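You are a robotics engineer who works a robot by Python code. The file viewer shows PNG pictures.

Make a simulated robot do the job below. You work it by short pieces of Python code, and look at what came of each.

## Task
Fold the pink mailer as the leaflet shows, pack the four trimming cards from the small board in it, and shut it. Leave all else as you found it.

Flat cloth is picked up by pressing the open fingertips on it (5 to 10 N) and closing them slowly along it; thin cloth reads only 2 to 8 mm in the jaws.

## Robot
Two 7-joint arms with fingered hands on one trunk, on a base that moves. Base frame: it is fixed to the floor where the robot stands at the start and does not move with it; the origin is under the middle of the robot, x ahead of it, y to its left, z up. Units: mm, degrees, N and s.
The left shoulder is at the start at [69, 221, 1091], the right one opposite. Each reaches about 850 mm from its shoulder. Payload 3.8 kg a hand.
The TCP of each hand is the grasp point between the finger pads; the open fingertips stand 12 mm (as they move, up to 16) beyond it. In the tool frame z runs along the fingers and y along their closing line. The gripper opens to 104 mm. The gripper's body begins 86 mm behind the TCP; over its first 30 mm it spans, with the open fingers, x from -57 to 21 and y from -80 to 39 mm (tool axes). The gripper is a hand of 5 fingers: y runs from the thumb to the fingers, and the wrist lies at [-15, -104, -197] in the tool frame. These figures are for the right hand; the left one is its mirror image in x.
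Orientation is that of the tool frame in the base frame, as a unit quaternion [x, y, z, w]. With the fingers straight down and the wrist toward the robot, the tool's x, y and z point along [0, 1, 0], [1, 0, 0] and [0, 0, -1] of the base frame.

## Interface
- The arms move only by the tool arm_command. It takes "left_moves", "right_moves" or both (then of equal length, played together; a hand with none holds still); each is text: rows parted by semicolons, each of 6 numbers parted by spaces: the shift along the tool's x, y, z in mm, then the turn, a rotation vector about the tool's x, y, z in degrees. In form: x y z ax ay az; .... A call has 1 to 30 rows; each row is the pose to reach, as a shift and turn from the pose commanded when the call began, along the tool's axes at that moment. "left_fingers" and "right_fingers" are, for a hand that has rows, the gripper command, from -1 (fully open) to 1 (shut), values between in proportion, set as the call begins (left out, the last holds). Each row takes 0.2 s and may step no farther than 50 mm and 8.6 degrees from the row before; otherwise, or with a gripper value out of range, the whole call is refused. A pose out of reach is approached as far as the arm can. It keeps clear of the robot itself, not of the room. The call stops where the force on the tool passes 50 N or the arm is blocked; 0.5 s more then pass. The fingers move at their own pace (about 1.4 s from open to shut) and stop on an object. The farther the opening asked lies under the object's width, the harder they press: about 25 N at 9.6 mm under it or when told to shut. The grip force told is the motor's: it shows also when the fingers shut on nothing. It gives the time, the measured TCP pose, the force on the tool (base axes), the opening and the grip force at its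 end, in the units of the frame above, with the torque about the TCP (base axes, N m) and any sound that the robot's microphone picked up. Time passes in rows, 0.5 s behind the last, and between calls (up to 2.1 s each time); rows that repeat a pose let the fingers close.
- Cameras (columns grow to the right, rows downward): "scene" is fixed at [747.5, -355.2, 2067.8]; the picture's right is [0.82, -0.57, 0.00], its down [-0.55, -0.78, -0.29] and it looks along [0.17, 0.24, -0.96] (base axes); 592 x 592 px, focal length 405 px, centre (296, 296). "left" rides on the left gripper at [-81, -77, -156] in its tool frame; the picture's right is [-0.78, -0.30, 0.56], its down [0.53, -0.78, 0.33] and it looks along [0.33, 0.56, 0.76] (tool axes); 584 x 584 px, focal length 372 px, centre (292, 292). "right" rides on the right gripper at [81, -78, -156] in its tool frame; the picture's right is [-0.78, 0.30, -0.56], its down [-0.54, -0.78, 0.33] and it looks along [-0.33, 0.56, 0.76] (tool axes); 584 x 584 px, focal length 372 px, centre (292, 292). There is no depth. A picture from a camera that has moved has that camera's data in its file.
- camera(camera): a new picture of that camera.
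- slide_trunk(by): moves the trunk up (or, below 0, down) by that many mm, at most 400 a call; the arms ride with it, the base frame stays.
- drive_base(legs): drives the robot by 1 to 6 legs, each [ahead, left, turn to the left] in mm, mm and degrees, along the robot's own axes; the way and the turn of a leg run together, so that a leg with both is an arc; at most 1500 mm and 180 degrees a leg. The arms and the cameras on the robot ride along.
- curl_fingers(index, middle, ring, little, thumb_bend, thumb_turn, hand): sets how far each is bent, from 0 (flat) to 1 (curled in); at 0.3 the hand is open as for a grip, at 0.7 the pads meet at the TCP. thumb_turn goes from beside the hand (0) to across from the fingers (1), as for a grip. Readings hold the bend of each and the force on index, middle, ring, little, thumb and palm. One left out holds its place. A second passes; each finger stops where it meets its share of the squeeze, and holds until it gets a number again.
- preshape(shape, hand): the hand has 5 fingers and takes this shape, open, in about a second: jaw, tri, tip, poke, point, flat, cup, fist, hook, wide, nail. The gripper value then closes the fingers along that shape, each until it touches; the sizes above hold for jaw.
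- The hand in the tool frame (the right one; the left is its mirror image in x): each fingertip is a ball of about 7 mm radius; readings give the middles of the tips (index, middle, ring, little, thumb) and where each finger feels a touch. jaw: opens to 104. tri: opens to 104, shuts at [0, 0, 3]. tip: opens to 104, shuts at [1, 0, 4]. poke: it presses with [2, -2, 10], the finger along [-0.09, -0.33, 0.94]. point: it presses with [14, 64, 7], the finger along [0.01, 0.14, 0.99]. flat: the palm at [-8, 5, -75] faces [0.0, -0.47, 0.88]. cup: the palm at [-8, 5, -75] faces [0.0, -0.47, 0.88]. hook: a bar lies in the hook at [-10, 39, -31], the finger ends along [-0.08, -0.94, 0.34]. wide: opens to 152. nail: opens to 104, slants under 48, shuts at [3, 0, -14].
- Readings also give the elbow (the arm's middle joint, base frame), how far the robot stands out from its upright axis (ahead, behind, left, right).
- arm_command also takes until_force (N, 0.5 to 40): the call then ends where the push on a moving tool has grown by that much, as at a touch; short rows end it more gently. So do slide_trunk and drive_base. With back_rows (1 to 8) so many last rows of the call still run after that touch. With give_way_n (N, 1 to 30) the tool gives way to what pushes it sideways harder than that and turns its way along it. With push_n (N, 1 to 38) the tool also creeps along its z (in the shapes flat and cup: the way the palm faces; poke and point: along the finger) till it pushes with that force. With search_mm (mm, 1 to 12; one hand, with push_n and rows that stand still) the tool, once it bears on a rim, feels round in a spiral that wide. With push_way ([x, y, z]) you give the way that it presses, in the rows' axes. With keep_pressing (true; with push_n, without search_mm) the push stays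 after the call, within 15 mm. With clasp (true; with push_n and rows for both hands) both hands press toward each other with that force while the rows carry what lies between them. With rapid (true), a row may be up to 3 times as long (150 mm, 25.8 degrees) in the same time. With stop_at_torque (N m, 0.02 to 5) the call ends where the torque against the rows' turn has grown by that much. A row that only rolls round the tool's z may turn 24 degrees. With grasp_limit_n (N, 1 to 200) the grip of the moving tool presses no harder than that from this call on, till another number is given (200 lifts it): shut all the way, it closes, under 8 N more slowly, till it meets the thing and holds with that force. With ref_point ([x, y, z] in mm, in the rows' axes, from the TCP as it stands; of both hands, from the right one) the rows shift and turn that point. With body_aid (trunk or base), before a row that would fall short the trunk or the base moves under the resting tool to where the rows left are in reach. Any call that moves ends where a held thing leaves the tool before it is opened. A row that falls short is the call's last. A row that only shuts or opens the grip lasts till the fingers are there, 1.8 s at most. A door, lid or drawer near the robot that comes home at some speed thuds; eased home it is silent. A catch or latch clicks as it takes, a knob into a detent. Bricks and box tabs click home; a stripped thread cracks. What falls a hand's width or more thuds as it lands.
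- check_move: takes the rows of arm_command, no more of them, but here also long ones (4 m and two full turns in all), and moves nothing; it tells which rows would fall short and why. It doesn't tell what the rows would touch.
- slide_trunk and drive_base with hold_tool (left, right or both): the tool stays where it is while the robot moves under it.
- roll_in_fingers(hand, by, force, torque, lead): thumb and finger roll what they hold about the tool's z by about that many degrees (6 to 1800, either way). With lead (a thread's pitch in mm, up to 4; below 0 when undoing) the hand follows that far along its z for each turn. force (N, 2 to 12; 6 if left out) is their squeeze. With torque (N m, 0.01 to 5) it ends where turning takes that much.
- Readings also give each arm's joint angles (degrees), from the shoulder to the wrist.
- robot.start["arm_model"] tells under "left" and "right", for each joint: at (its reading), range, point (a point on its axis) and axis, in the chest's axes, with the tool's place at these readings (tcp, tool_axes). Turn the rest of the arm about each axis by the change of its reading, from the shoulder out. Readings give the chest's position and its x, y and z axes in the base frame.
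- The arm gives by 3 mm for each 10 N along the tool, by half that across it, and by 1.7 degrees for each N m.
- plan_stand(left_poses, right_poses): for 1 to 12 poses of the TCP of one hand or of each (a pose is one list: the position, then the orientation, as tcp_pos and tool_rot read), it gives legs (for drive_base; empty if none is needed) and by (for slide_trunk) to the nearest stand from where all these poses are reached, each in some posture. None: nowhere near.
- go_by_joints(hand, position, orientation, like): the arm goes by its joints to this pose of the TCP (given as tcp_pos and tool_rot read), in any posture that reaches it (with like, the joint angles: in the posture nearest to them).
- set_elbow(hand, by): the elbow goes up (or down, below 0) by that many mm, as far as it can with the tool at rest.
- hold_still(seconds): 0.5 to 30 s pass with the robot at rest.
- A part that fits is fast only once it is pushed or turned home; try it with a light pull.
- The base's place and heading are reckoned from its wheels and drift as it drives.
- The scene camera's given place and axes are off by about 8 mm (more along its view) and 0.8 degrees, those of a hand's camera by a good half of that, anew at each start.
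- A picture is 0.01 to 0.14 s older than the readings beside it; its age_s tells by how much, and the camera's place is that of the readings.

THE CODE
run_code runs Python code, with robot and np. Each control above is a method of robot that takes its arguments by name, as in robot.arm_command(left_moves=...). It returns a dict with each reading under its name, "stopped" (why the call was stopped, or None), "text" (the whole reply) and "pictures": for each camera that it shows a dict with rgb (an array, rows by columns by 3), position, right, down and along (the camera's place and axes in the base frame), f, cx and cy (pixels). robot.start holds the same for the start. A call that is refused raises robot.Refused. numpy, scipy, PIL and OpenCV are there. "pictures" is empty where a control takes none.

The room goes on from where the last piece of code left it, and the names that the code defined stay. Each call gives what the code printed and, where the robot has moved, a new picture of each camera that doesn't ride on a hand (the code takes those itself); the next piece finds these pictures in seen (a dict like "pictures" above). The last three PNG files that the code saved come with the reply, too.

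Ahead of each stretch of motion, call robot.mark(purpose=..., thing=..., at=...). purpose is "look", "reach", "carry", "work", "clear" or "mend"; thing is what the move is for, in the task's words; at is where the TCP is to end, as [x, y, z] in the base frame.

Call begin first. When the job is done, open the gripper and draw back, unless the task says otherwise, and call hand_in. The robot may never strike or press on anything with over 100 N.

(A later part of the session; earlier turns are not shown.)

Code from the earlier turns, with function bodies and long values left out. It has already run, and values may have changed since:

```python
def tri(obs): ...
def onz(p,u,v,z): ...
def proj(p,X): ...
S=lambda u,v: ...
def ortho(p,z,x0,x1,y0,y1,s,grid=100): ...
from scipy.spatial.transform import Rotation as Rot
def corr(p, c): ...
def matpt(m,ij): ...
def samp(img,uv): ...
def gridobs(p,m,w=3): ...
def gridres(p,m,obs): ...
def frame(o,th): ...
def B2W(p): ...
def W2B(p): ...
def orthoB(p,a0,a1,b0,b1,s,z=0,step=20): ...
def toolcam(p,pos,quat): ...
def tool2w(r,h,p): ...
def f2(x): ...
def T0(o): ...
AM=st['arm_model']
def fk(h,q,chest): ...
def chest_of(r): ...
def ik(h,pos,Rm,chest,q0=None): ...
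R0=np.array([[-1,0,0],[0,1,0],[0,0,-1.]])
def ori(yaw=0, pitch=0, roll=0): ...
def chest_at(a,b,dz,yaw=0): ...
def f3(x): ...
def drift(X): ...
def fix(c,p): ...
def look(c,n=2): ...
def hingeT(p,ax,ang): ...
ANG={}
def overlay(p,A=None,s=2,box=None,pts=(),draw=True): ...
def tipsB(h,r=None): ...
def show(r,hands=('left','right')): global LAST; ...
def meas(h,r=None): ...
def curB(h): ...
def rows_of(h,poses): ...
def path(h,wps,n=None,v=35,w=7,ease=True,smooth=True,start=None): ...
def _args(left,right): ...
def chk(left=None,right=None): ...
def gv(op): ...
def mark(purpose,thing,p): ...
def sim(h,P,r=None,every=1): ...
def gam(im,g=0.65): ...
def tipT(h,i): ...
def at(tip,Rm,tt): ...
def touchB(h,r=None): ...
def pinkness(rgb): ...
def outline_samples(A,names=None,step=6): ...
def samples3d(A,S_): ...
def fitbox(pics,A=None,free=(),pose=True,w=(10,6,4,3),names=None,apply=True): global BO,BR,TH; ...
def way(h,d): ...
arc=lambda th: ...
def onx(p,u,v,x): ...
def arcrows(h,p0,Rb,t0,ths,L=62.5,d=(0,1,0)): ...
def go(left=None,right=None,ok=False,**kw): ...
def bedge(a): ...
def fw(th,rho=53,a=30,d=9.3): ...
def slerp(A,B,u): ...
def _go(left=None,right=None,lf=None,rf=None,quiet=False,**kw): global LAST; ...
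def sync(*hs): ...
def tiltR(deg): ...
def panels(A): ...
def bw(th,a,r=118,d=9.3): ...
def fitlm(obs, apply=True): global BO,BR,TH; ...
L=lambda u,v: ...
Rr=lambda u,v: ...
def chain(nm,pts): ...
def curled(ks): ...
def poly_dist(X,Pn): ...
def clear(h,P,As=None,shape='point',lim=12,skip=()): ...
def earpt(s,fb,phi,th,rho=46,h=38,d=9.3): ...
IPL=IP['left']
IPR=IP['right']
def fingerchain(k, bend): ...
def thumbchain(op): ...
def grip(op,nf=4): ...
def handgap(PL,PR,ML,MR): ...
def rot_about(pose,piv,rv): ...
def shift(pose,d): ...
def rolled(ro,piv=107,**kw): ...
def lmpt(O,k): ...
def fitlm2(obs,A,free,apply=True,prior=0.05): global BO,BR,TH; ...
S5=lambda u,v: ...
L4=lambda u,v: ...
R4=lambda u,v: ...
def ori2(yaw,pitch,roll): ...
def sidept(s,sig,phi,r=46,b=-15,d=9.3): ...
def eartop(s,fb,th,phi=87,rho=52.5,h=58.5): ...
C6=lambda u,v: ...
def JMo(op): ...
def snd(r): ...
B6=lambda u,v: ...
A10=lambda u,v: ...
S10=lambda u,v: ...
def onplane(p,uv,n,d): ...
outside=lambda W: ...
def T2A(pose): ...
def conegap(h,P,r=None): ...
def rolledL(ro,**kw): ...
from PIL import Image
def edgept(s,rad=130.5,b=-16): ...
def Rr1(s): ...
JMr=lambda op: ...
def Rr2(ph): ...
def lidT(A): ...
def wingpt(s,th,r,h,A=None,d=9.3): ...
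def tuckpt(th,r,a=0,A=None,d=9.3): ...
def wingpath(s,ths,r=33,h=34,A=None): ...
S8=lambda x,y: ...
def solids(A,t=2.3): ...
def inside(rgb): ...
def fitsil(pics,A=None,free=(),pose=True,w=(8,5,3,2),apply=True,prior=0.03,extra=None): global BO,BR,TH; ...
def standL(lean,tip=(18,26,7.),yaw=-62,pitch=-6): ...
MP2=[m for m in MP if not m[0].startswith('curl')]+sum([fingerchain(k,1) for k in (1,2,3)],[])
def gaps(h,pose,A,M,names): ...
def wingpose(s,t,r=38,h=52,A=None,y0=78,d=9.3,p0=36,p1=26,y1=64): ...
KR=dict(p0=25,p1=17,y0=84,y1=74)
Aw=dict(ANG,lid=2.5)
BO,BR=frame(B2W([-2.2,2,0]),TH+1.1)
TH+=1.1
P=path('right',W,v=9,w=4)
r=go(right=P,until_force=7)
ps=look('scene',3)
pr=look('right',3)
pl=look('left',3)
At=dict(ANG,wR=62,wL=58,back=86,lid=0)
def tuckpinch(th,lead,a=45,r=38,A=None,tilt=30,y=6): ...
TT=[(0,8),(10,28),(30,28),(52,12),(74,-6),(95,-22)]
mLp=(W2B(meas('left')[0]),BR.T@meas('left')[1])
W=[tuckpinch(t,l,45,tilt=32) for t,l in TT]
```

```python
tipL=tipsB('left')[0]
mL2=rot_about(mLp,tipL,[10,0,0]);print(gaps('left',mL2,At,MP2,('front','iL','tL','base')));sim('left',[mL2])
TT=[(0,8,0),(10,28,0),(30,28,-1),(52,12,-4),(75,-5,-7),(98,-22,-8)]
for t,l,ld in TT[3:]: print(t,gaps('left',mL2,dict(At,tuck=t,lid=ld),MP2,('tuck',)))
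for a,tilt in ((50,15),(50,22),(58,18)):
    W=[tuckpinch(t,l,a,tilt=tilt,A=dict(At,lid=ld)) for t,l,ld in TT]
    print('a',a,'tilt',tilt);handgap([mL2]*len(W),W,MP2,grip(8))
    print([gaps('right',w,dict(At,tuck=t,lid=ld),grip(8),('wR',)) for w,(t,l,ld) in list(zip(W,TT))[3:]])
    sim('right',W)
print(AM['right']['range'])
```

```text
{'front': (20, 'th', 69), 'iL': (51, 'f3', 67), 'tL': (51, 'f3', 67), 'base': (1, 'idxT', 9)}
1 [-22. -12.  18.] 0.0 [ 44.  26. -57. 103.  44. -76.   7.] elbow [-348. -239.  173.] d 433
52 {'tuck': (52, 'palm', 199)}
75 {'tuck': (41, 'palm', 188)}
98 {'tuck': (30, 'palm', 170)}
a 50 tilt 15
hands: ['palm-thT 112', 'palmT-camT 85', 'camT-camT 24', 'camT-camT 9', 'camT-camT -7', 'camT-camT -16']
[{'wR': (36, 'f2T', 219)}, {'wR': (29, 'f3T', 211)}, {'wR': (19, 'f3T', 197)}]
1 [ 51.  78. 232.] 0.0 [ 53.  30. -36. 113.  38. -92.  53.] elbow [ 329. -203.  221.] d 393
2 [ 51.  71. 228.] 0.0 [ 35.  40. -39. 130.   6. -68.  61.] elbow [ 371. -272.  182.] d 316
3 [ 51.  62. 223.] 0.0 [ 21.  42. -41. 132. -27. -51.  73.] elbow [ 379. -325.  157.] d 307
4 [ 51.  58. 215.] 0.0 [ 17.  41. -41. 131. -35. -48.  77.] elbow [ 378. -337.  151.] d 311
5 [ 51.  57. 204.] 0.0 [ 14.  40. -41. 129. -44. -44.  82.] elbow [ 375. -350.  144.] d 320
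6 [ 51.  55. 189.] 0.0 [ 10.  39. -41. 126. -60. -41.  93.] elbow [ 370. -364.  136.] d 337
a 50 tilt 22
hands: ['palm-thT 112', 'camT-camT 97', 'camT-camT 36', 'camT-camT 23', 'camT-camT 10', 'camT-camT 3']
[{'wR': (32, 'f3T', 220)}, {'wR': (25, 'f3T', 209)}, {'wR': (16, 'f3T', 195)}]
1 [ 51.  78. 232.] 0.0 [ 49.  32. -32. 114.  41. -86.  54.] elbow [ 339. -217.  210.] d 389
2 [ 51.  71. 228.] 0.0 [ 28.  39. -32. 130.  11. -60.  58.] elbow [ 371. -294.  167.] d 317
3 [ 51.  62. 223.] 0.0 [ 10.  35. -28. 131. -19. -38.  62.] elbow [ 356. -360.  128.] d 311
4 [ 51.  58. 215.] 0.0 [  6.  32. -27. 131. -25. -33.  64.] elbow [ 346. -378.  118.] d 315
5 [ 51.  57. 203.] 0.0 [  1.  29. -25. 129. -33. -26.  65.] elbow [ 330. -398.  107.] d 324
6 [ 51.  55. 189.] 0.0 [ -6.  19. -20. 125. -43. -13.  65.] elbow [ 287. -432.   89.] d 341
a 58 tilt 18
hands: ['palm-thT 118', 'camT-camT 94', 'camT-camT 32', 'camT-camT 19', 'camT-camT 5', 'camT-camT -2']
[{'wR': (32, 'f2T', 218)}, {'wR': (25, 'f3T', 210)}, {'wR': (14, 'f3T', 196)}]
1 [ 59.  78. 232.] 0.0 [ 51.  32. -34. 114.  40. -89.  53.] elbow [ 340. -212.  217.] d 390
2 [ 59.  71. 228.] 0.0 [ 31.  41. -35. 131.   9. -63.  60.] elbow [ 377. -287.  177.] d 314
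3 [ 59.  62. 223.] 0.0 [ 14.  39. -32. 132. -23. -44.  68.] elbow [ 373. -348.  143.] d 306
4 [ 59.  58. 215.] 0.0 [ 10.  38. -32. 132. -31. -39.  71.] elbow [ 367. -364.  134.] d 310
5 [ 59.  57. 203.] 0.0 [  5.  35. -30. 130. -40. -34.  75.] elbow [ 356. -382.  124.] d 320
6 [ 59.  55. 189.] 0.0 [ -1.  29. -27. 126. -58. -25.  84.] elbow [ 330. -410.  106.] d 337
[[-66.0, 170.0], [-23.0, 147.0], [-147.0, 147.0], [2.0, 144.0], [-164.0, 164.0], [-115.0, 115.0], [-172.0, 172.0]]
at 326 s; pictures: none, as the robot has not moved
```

```python
def sph(h,pose,M):
    T=np.array([m[1] for m in M])*([1,1,1] if h=='right' else [-1,1,1]);return pose[0]+T@pose[1].T,np.array([m[2] for m in M],float)
def hg(pl_,pr_,ML,MR):
    X,r1=sph('left',pl_,ML);Y,r2=sph('right',pr_,MR);return (np.linalg.norm(X[:,None]-Y[None],axis=2)-r1[:,None]-r2[None]).min()
G8=grip(8);out=[]
for dy in (0,-8,-16):
  for dp in (0,8,16):
    for un in (2,6,10):
      q=rot_about(mLp,tipL,[0,0,dy]);ax=np.cross([0,0,1.],q[1][:,1]);ax/=np.linalg.norm(ax);q=rot_about(q,tipL,-ax*dp);q=rot_about(q,tipL,[un,0,0])
      g=gaps('left',q,dict(At,tuck=98,lid=-8),MP2,('front','tL','tuck','wL'));g2=gaps('left',q,At,MP2,('lid','wL'));gl=min(min(v[0] for v in g.values())+5,g2['lid'][0]+22,g2['wL'][0]+5)
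      for a,tilt in ((50,22),(50,30)):
        W=[tuckpinch(t,l,a,tilt=tilt,A=dict(At,lid=ld)) for t,l,ld in TT[2:]]
        h_=min(hg(q,w,MP2,G8) for w in W);out.append((round(min(gl,h_)),dy,dp,un,a,tilt,gl,round(h_),{k:v[0] for k,v in g.items()},g2['lid'][0]))
out.sort(key=lambda x:-x[0])
for o in out[:14]: print(o)
```

```text
(29, -8, 8, 10, 50, 22, 29, 37, {'front': 24, 'tL': 46, 'tuck': 31, 'wL': 42}, 13)
(29, -8, 8, 10, 50, 30, 29, 62, {'front': 24, 'tL': 46, 'tuck': 31, 'wL': 42}, 13)
(28, 0, 8, 2, 50, 30, 28, 51, {'front': 23, 'tL': 44, 'tuck': 25, 'wL': 39}, 10)
(27, 0, 8, 2, 50, 22, 28, 27, {'front': 23, 'tL': 44, 'tuck': 25, 'wL': 39}, 10)
(26, -8, 8, 6, 50, 22, 26, 40, {'front': 28, 'tL': 46, 'tuck': 21, 'wL': 34}, 8)
(26, -8, 8, 6, 50, 30, 26, 65, {'front': 28, 'tL': 46, 'tuck': 21, 'wL': 34}, 8)
(25, 0, 0, 10, 50, 30, 25, 26, {'front': 20, 'tL': 51, 'tuck': 30, 'wL': 60}, 16)
(24, 0, 8, 6, 50, 30, 24, 46, {'front': 19, 'tL': 44, 'tuck': 36, 'wL': 46}, 16)
(24, -8, 16, 6, 50, 22, 24, 60, {'front': 23, 'tL': 33, 'tuck': 43, 'wL': 27}, 12)
(24, -8, 16, 6, 50, 30, 24, 85, {'front': 23, 'tL': 33, 'tuck': 43, 'wL': 27}, 12)
(23, 0, 0, 6, 50, 30, 23, 33, {'front': 24, 'tL': 51, 'tuck': 18, 'wL': 53}, 10)
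(23, -8, 16, 10, 50, 22, 23, 60, {'front': 18, 'tL': 32, 'tuck': 51, 'wL': 34}, 17)
(23, -8, 16, 10, 50, 30, 23, 86, {'front': 18, 'tL': 32, 'tuck': 51, 'wL': 34}, 17)
(22, 0, 8, 6, 50, 22, 24, 22, {'front': 19, 'tL': 44, 'tuck': 36, 'wL': 46}, 16)
at 326 s; pictures: none, as the robot has not moved
```

```python
Rr_=curB('right')[1]
PR=path('right',[at((100,31,116),Rr_,IPR),at((119,22,117),Rr_,IPR),at((128,4,122),ori(70,14,0),IPR),at((136,-6,140),ori(64,10,0),IPR)],v=15,w=5)
clear('right',PR[-3:],dict(ANG,wR=63),'point2',lim=14);conegap('right',PR);chk(right=PR)
mark('clear','right lid wing of the pink mailer',PR[-1][0])
r=go(right=PR)
r=robot.preshape(shape='jaw',hand='right');LAST=r
ps=look('scene',3);pr=look('right',3);pl=look('left',3)
fitsil([ps,pr,pl],dict(ANG,wR=63,lid=2),free=('back','lid','wR'),w=(6,4,3,2))
show(LAST)
Image.fromarray(overlay(ps,s=8,box=(100,220,290,380))).save('a.png')
Image.fromarray(np.hstack([overlay(pl,s=1.6),overlay(pr,s=1.6)])).save('h.png')
```

```text
1 [193.  -8. 111.] low idxT 121 []
2 [196. -15. 119.] low idxT 127 []
3 [198. -20. 129.] low idxT 135 []
cone gap [59, 59, 58, 62, 74, 87, 100, 112]
check: every row is in reach
right fingertips at the last pose, as now bent (base frame): [[740.0, -33.0, 1022.0], [777.0, -108.0, 1067.0], [792.0, -109.0, 1072.0], [804.0, -108.0, 1076.0], [744.0, -71.0, 1043.0]]
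t 329.0 stopped: None
  > right joints allow a turn about the tool's z of: [170.0, -160.0]
  > left_touch: [[-10.5, 69.2, 3.9], -, -, -, -]
 right: tcp [196.5 -21.1 130.4] ypr [63.9  9.8  0. ] F [0.  0.2 0.2] open 0.0 ff [0.0, 0.1, 0.1, 0.0, 0.0, 0.0] elbow [ 484. -356.  308.] q [ 29.  77. -32. 116. 106. -52. -40.]
sil [ 1.8  5.6 -1.2] {'back': 92.2, 'lid': -3.0, 'wR': 61.8} n [240, 178, 67] med 0.41
t 329.9 stopped: None
  > left_touch: [[-9.3, 69.1, 4.9], -, -, -, -]
 left: tcp [-24.9 -14.7  20.7] ypr [-50.9 -14.8  -6.7] F [-4.3 -2.8 16.4] open 0.0 ff [16.8, 0.0, 0.1, 0.0, 0.0, 0.0] elbow [-327. -235.  182.] q [ 47.  22. -55.  94.  53. -81.   4.]
 right: tcp [195.2 -22.9 130.4] ypr [65.1  9.8  0. ] F [0.1 0.  0.3] open 97.5 ff [0.0, 0.1, 0.1, 0.0, 0.0, 0.0] elbow [ 490. -352.  308.] q [ 29.  77. -32. 116. 106. -52. -40.]
at 330 s; pictures: scene, a.png, h.png
```

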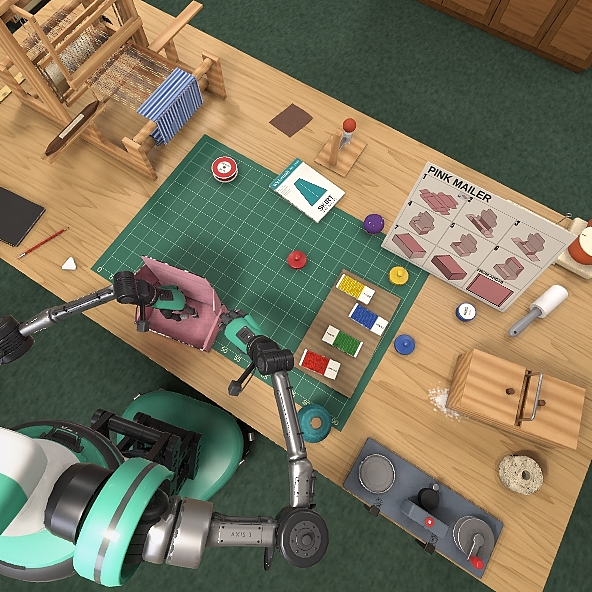

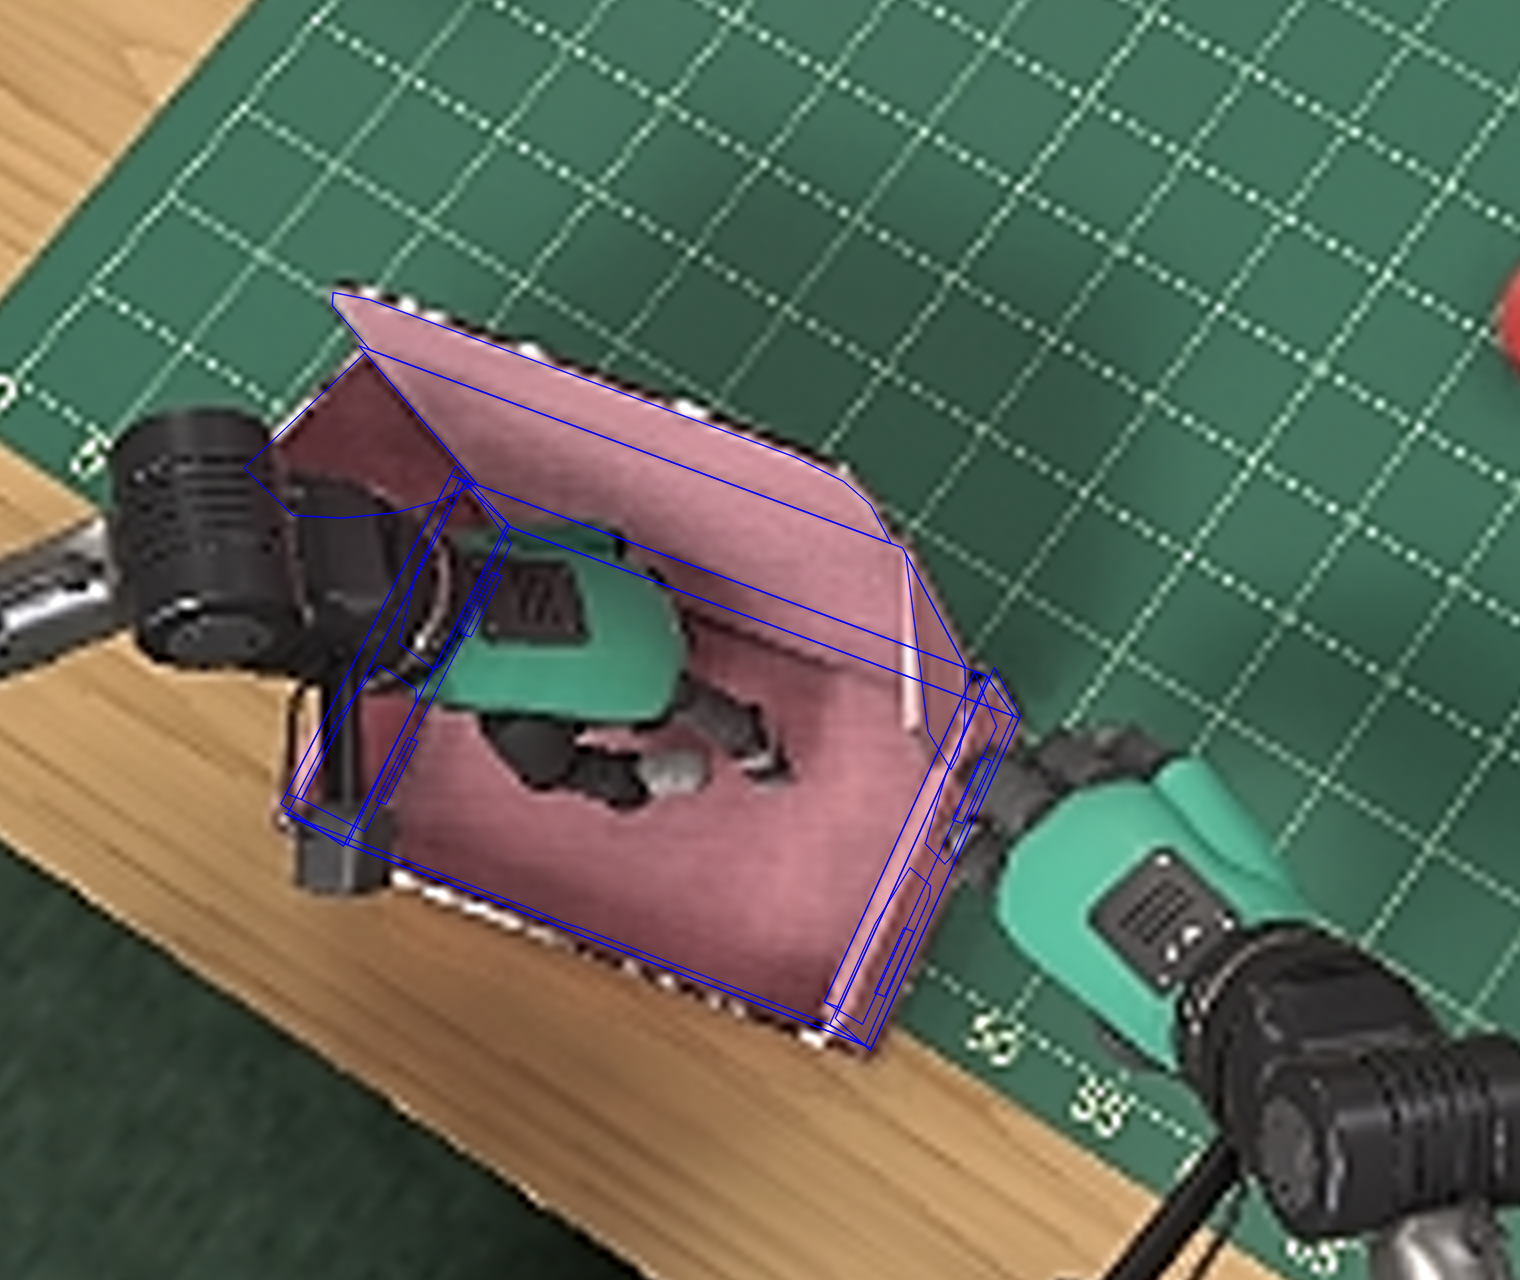

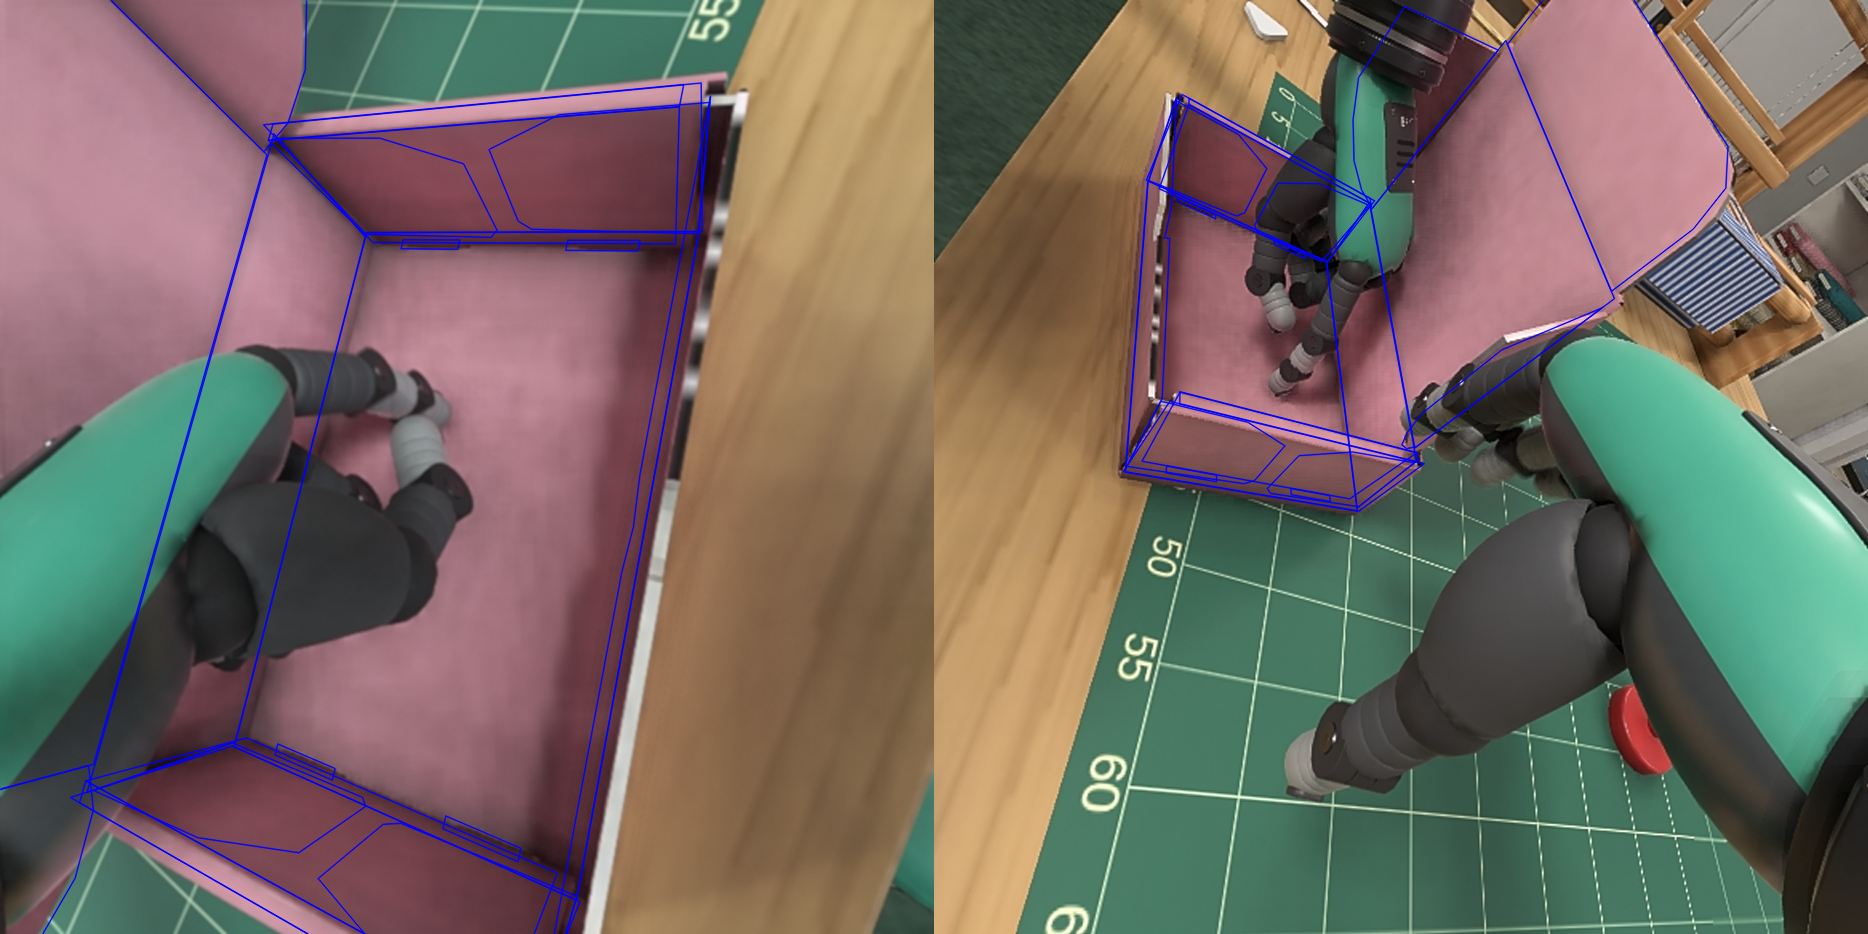

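```python
BO,BR=frame(B2W([-1.0,-5.2,0]),TH+0.7);TH+=0.7
fitsil([ps,pr,pl],dict(ANG,back=87,lid=2,wR=66),free=('back','lid','wR','front'),pose=False,w=(4,3,2))
At=dict(ANG);print(tuckpt(0,38,50,At,1.15))
cL=curB('left');tc=cL[0]+cL[1]@IPL;print(tc)
def turnL(u):
    q=rot_about(cL,tc,[0,0,-6*u]);ax=np.cross([0,0,1.],q[1][:,1]);ax/=np.linalg.norm(ax);q=rot_about(q,tc,-ax*9*u);return rot_about(q,tc,[6*u,0,0])
g0=tuckpinch(0,8,50,tilt=20,A=At,y=2)
PR=path('right',[(np.array([190,-10,190.]),ori(48,8,0)),(g0[0]+[85,-22,42],ori(16,6,0)@R0.T@Rot.from_euler('y',14,degrees=True).as_matrix()@R0),shift(g0,[30,-1,24]),g0],v=24,w=6.5);print(len(PR))
PL=path('left',[turnL(1)],n=6)
clear('right',PR,At,grip(64),lim=12);handgap([PL[-1]]*len(PR),PR,MP2,grip(64));sim('right',PR,every=3);conegap('right',PR[::3]);chk(left=PL,right=PR)
```

```text
sil [0. 0. 0.] {'back': 87.0, 'lid': 2.6, 'wR': 76.0, 'front': 101.5} n [260, 114, 115] med 0.57
[ 50.    72.77 229.9 ]
[35.32 16.9  -1.06]
14
1 [197. -18. 147.] low thT 130 []
2 [195. -15. 165.] low thT 148 []
3 [192. -12. 182.] low thT 166 []
4 [188.  -7. 200.] low thT 184 []
5 [181.   2. 220.] low thT 204 []
6 [172.  14. 241.] low thT 225 []
7 [160.  27. 259.] low thT 243 []
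8 [147.  40. 271.] low thT 256 []
9 [133.  50. 274.] low thT 260 []
10 [114.  60. 270.] low thT 255 []
11 [ 94.  67. 263.] low thT 247 []
12 [ 78.  70. 255.] low thT 239 []
13 [ 64.  70. 245.] low thT 229 []
14 [ 51.  70. 232.] low thT 217 []
hands: ['idx-f0T 150', 'palm-f0T 157', 'palm-f0T 164', 'palm-f0T 172', 'palm-f0T 182', 'palm-f0T 194', 'palm-f0T 204', 'palm-f0T 207', 'palm-thT 202', 'palm-thT 182', 'palm-thT 160', 'palm-thT 141', 'palm-thT 125', 'palm-thT 108']
1 [197. -18. 147.] 0.0 [ 31.  79. -32. 118. 103. -51. -33.] elbow [ 486. -358.  319.] d 370
4 [188.  -7. 200.] 0.0 [ 38.  78. -30. 124.  90. -55.  -5.] elbow [ 485. -349.  324.] d 346
7 [160.  27. 259.] 0.0 [ 53.  65. -33. 120.  78. -70.  22.] elbow [ 459. -292.  301.] d 364
10 [114.  60. 270.] 0.0 [ 59.  53. -39. 117.  62. -77.  47.] elbow [ 423. -244.  285.] d 374
13 [ 64.  70. 245.] 0.0 [ 59.  45. -45. 118.  47. -79.  63.] elbow [ 391. -221.  264.] d 370
14 [ 51.  70. 232.] 0.0 [ 58.  43. -46. 118.  45. -78.  64.] elbow [ 384. -217.  258.] d 371
cone gap [129, 160, 125, 84, 65]
check: every row is in reach
left fingertips at the last pose, as now bent (base frame): [[700.0, 64.0, 878.0], [651.0, 112.0, 940.0], [654.0, 127.0, 944.0], [659.0, 138.0, 949.0], [673.0, 72.0, 907.0]]
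right fingertips at the last pose, as now bent (base frame): [[799.0, 117.0, 1120.0], [810.0, 105.0, 1114.0], [819.0, 92.0, 1111.0], [827.0, 71.0, 1124.0], [707.0, 46.0, 1105.0]]
at 332 s; pictures: scene
```

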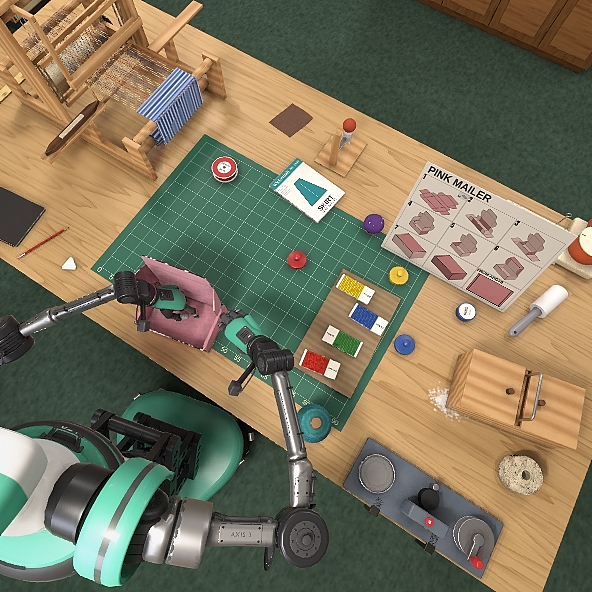

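```python
ANG.update(front=86,wR=66);At=dict(ANG)
mark('reach','tuck flap of the pink mailer',g0[0])
r=go(left=PL,right=PR,rf=gv(60))
print(touchB('left'),touchB('right'),tipsB('right').round(1))
ps=look('scene',3);pr=look('right',3);pl=look('left',3)
T=tool2w(LAST,'right',LAST['right_fingertips'])
Image.fromarray(overlay(ps,s=8,box=(100,220,290,380),pts=T)).save('a.png')
Image.fromarray(np.hstack([overlay(pl,s=1.6),overlay(pr,s=1.6,pts=T)])).save('h.png')
```

```text
t 336.5 stopped: None
  > left joints allow a turn about the tool's z of: [140.0, -100.0]
  > right joints allow a turn about the tool's z of: [120.0, -210.0]
  > left_touch: [[-12.3, 67.9, 4.7], -, -, -, -]
 left: tcp [-25.4  -3.7   7.7] ypr [-56.5  -3.   -1.6] F [ 2.8  2.9 11.1] open 0.0 ff [11.5, 0.0, 0.0, 0.1, 0.0, 0.0] elbow [-358. -255.  171.] q [ 40.  28. -54. 101.  51. -67.  -4.]
 right: tcp [ 50.   70.4 231.9] ypr [-0.1  7.4 19.8] F [ 1.   0.9 -0.6] open 60.8 ff [0.0, 0.1, 0.0, 0.0, 0.0, 0.0] elbow [ 384. -211.  259.] q [ 58.  43. -47. 118.  44. -79.  65.]
[[37.8, 23.2, -0.2], None, None, None, None] None [[ 43.  106.9 235. ]
 [ 59.5 107.9 229.4]
 [ 75.7 109.2 227.6]
 [ 94.5 108.3 234.1]
 [ 49.7  33.  224.1]]
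at 336 s; pictures: scene, a.png, h.png
```

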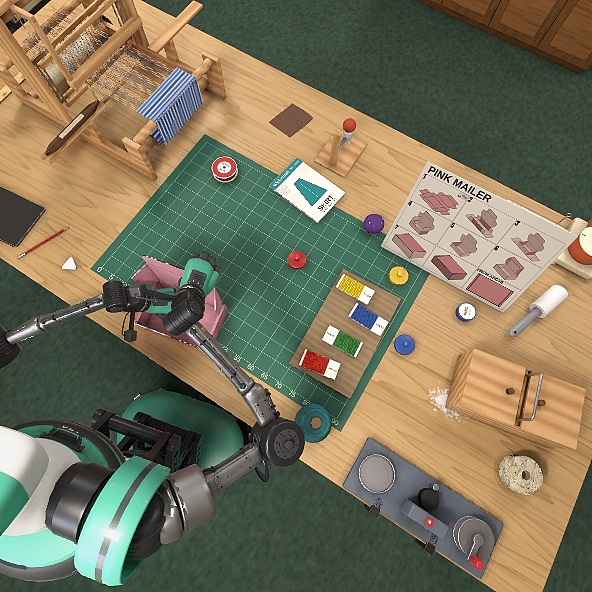

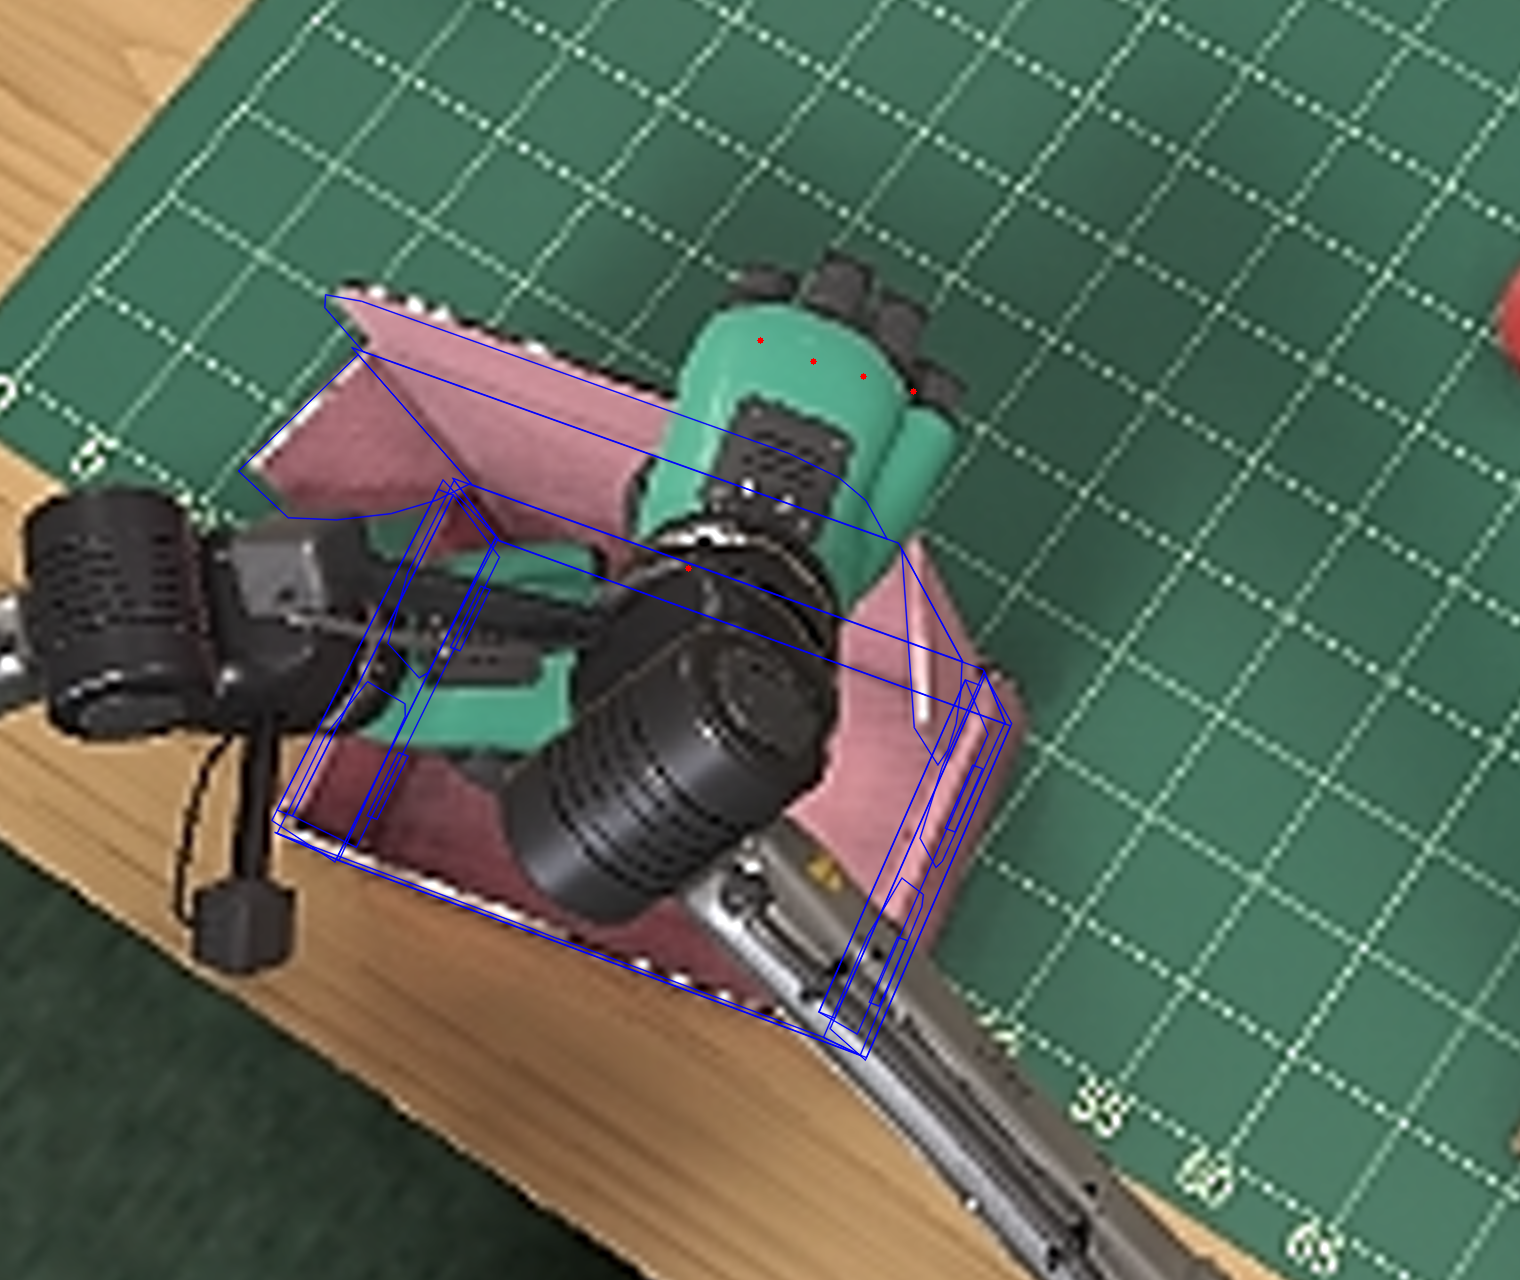

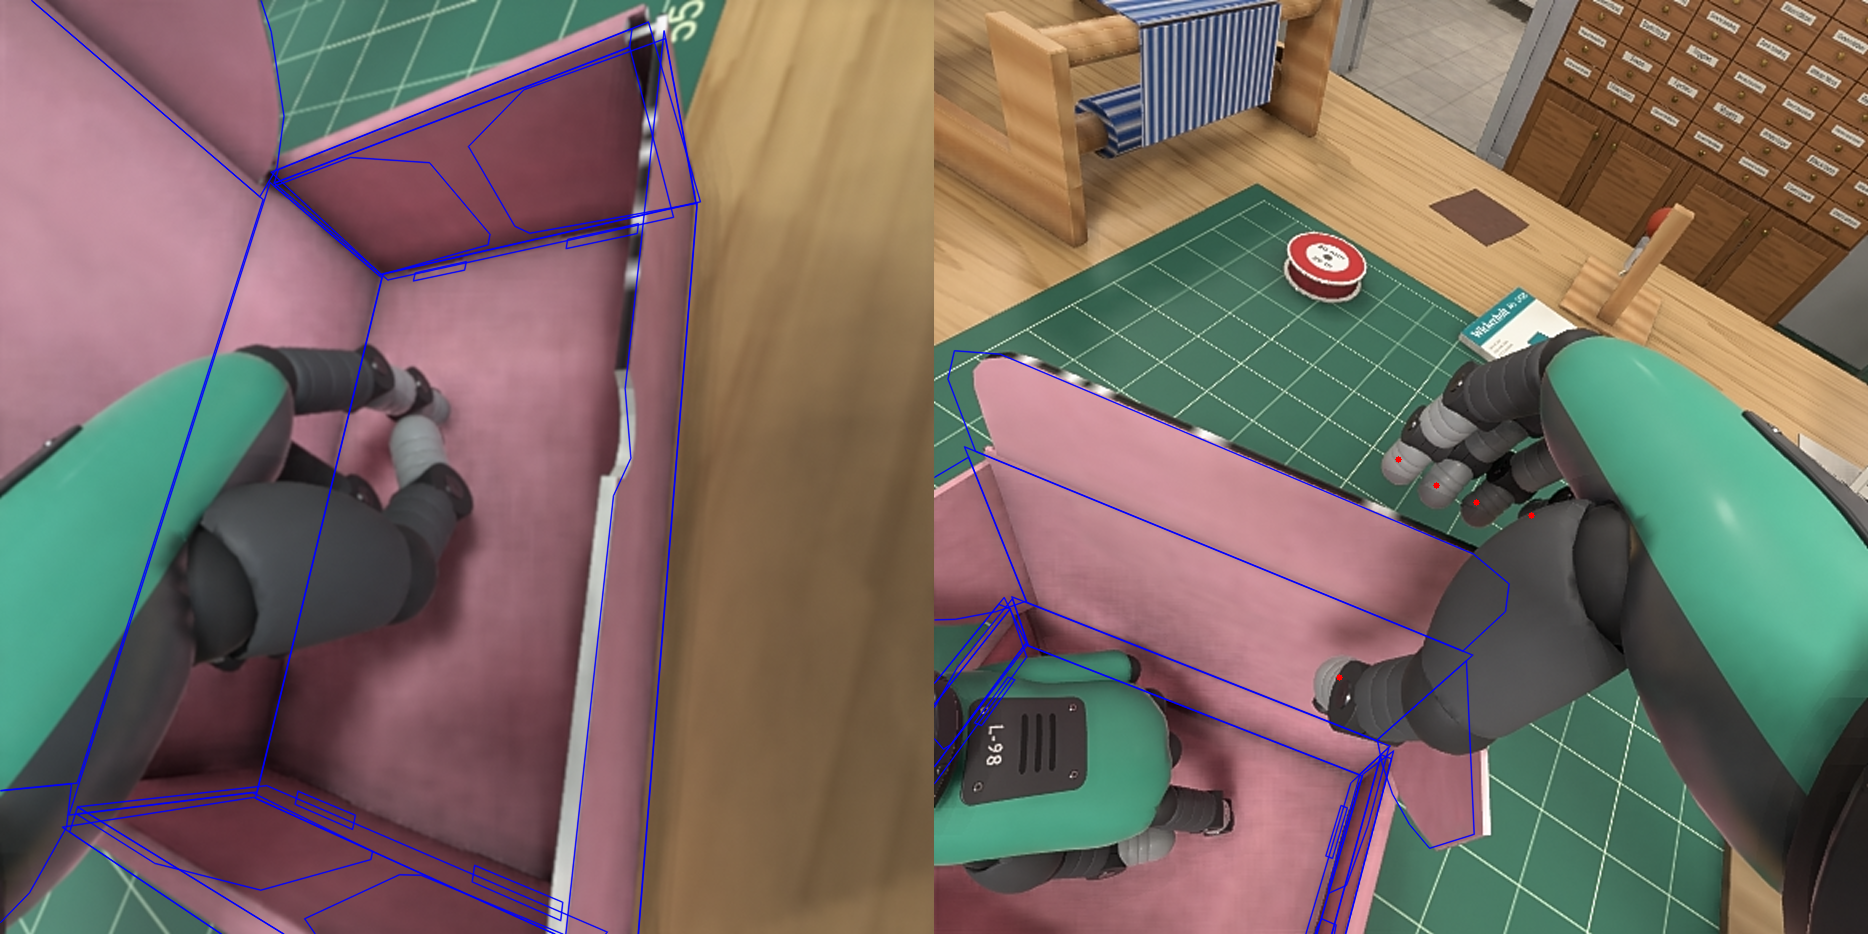

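```python
BO,BR=frame(B2W([4,1,0]),TH)
ANG.update(back=87,lid=2);At=dict(ANG);aP=curB('right')[0][0]
mark('work','tuck flap of the pink mailer',tuckpinch(98,-22,aP,tilt=20,A=dict(At,lid=-7))[0])
c=curB('right');r=go(right=[c]*3,rf=1)
print(touchB('right'),r['right_touch'] if 'right_touch' in r else None,r['right_fingertips'])
```

```text
t 339.4 stopped: None
  > right joints allow a turn about the tool's z of: [120.0, -210.0]
  > left_mean force: [4.28, -0.97, 11.57]
  > left_touch: [[-12.7, 67.0, 4.9], -, -, -, -]
  > right_mean force: [0.11, 0.13, 0.11]
  > right_touch: [[6.8, 0.4, 4.1], [-10.9, -1.3, 3.2], [-28.4, -2.0, 0.8], [-42.9, -0.8, -12.2], [0.0, -2.7, 2.5]]
 right: tcp [ 45.2  69.7 231.2] ypr [ 0.3  7.3 19.7] F [-0.7  0.  -0.1] open 0.0 ff [12.5, 4.6, 4.8, 3.1, 25.0, 0.1] elbow [ 379. -215.  257.] q [ 58.  43. -47. 118.  44. -79.  64.]
[[37.4, 70.3, 229.7], [54.4, 69.3, 224.4], [71.7, 69.2, 220.7], [89.7, 69.5, 228.1], [44.4, 67.3, 228.5]] [[6.8, 0.4, 4.1], [-10.9, -1.3, 3.2], [-28.4, -2.0, 0.8], [-42.9, -0.8, -12.2], [0.0, -2.7, 2.5]] [[5.2, 4.7, 3.6], [-10.9, 3.5, 3.2], [-28.6, 2.8, 0.5], [-43.8, 3.3, -12.0], [0.1, -9.2, 2.8]]
at 339 s; pictures: scene
```

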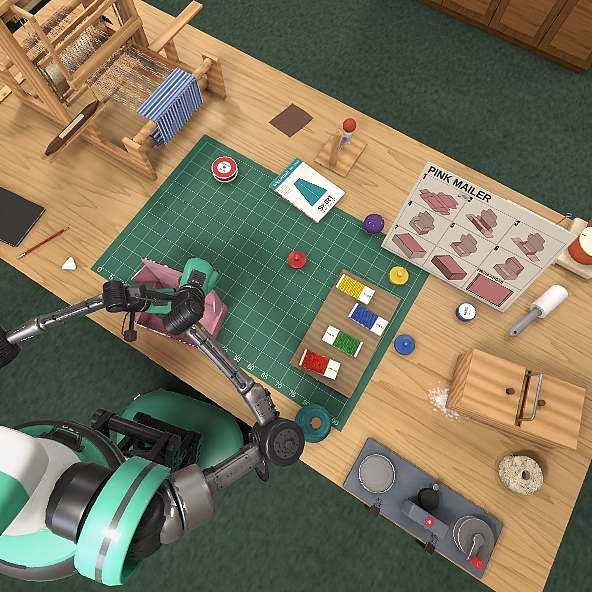

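```python
def tp(t,l,ld): return tuckpinch(t,l,aP,r=37.5,tilt=20,A=dict(At,lid=ld),y=-2)
print(tp(0,8,3)[0],curB('right')[0])
P=path('right',[tp(6,26,2),tp(24,28,0),tp(42,20,-2)],v=12,w=6);print(len(P));chk(right=P)
mLp=(W2B(meas('left')[0]),BR.T@meas('left')[1]);handgap([mLp]*3,P[-3:],MP2,G8)
r=go(right=P);show(r);print(snd(r),touchB('left'),touchB('right'))
ps=look('scene',3);pr=look('right',3);pl=look('left',3)
A1=dict(At,tuck=42,lid=-2)
Image.fromarray(overlay(ps,A1,s=8,box=(100,220,290,380))).save('a.png')
Image.fromarray(np.hstack([overlay(pl,A1,s=1.6),overlay(pr,A1,s=1.6)])).save('h.png')
```

```text
[ 48.05  73.01 232.48] [ 47.03  69.41 232.43]
10
check: every row is in reach
right fingertips at the last pose, as now bent (base frame): [[747.0, 79.0, 1109.0], [759.0, 69.0, 1106.0], [770.0, 56.0, 1103.0], [776.0, 38.0, 1107.0], [745.0, 72.0, 1098.0]]
hands: ['camT-camT 80', 'camT-camT 67', 'camT-camT 56']
t 341.9 stopped: None
  > right joints allow a turn about the tool's z of: [120.0, -320.0]
  > left_touch: [[-12.7, 67.0, 4.9], -, -, -, -]
  > right_touch: [[7.5, 8.8, -12.7], [-9.5, -0.8, 2.4], [-27.0, -2.9, -1.0], [-42.5, -0.8, -14.6], [-0.5, -2.9, 4.5]]
 right: tcp [ 45.2  56.2 225.7] ypr [ 1.  56.5 18.9] F [-0.9 -2.3  2. ] open 0.0 ff [17.7, 3.5, 4.2, 2.3, 28.2, 0.0] elbow [ 414. -308.  197.] q [ 28.  51. -50. 132. -35. -48.  90.]
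t 341.9 stopped: None
  > right joints allow a turn about the tool's z of: [120.0, -320.0]
  > left_touch: [[-12.7, 67.0, 4.9], -, -, -, -]
  > right_touch: [[7.5, 8.8, -12.7], [-9.5, -0.8, 2.4], [-27.0, -2.9, -1.0], [-42.5, -0.8, -14.6], [-0.5, -2.9, 4.5]]
 left: tcp [-29.6  -5.1   9.3] ypr [-56.5  -2.8  -1.7] F [ 1.6  4.3 11.9] open 0.1 ff [11.7, 0.0, 0.0, 0.1, 0.1, 0.0] elbow [-364. -255.  167.] q [ 41.  28. -54. 101.  51. -67.  -4.]
 right: tcp [ 45.2  56.2 225.7] ypr [ 1.  56.5 18.9] F [-0.9 -2.3  2. ] open 0.0 ff [17.7, 3.5, 4.2, 2.3, 28.2, 0.0] elbow [ 414. -308.  197.] q [ 28.  51. -50. 132. -35. -48.  90.]
[] [[33.1, 21.0, 1.5], None, None, None, None] [[42.3, 49.0, 241.0], [53.3, 60.4, 222.1], [70.9, 61.6, 219.0], [90.1, 56.6, 225.0], [44.1, 58.3, 220.8]]
at 342 s; pictures: scene, a.png, h.png
```

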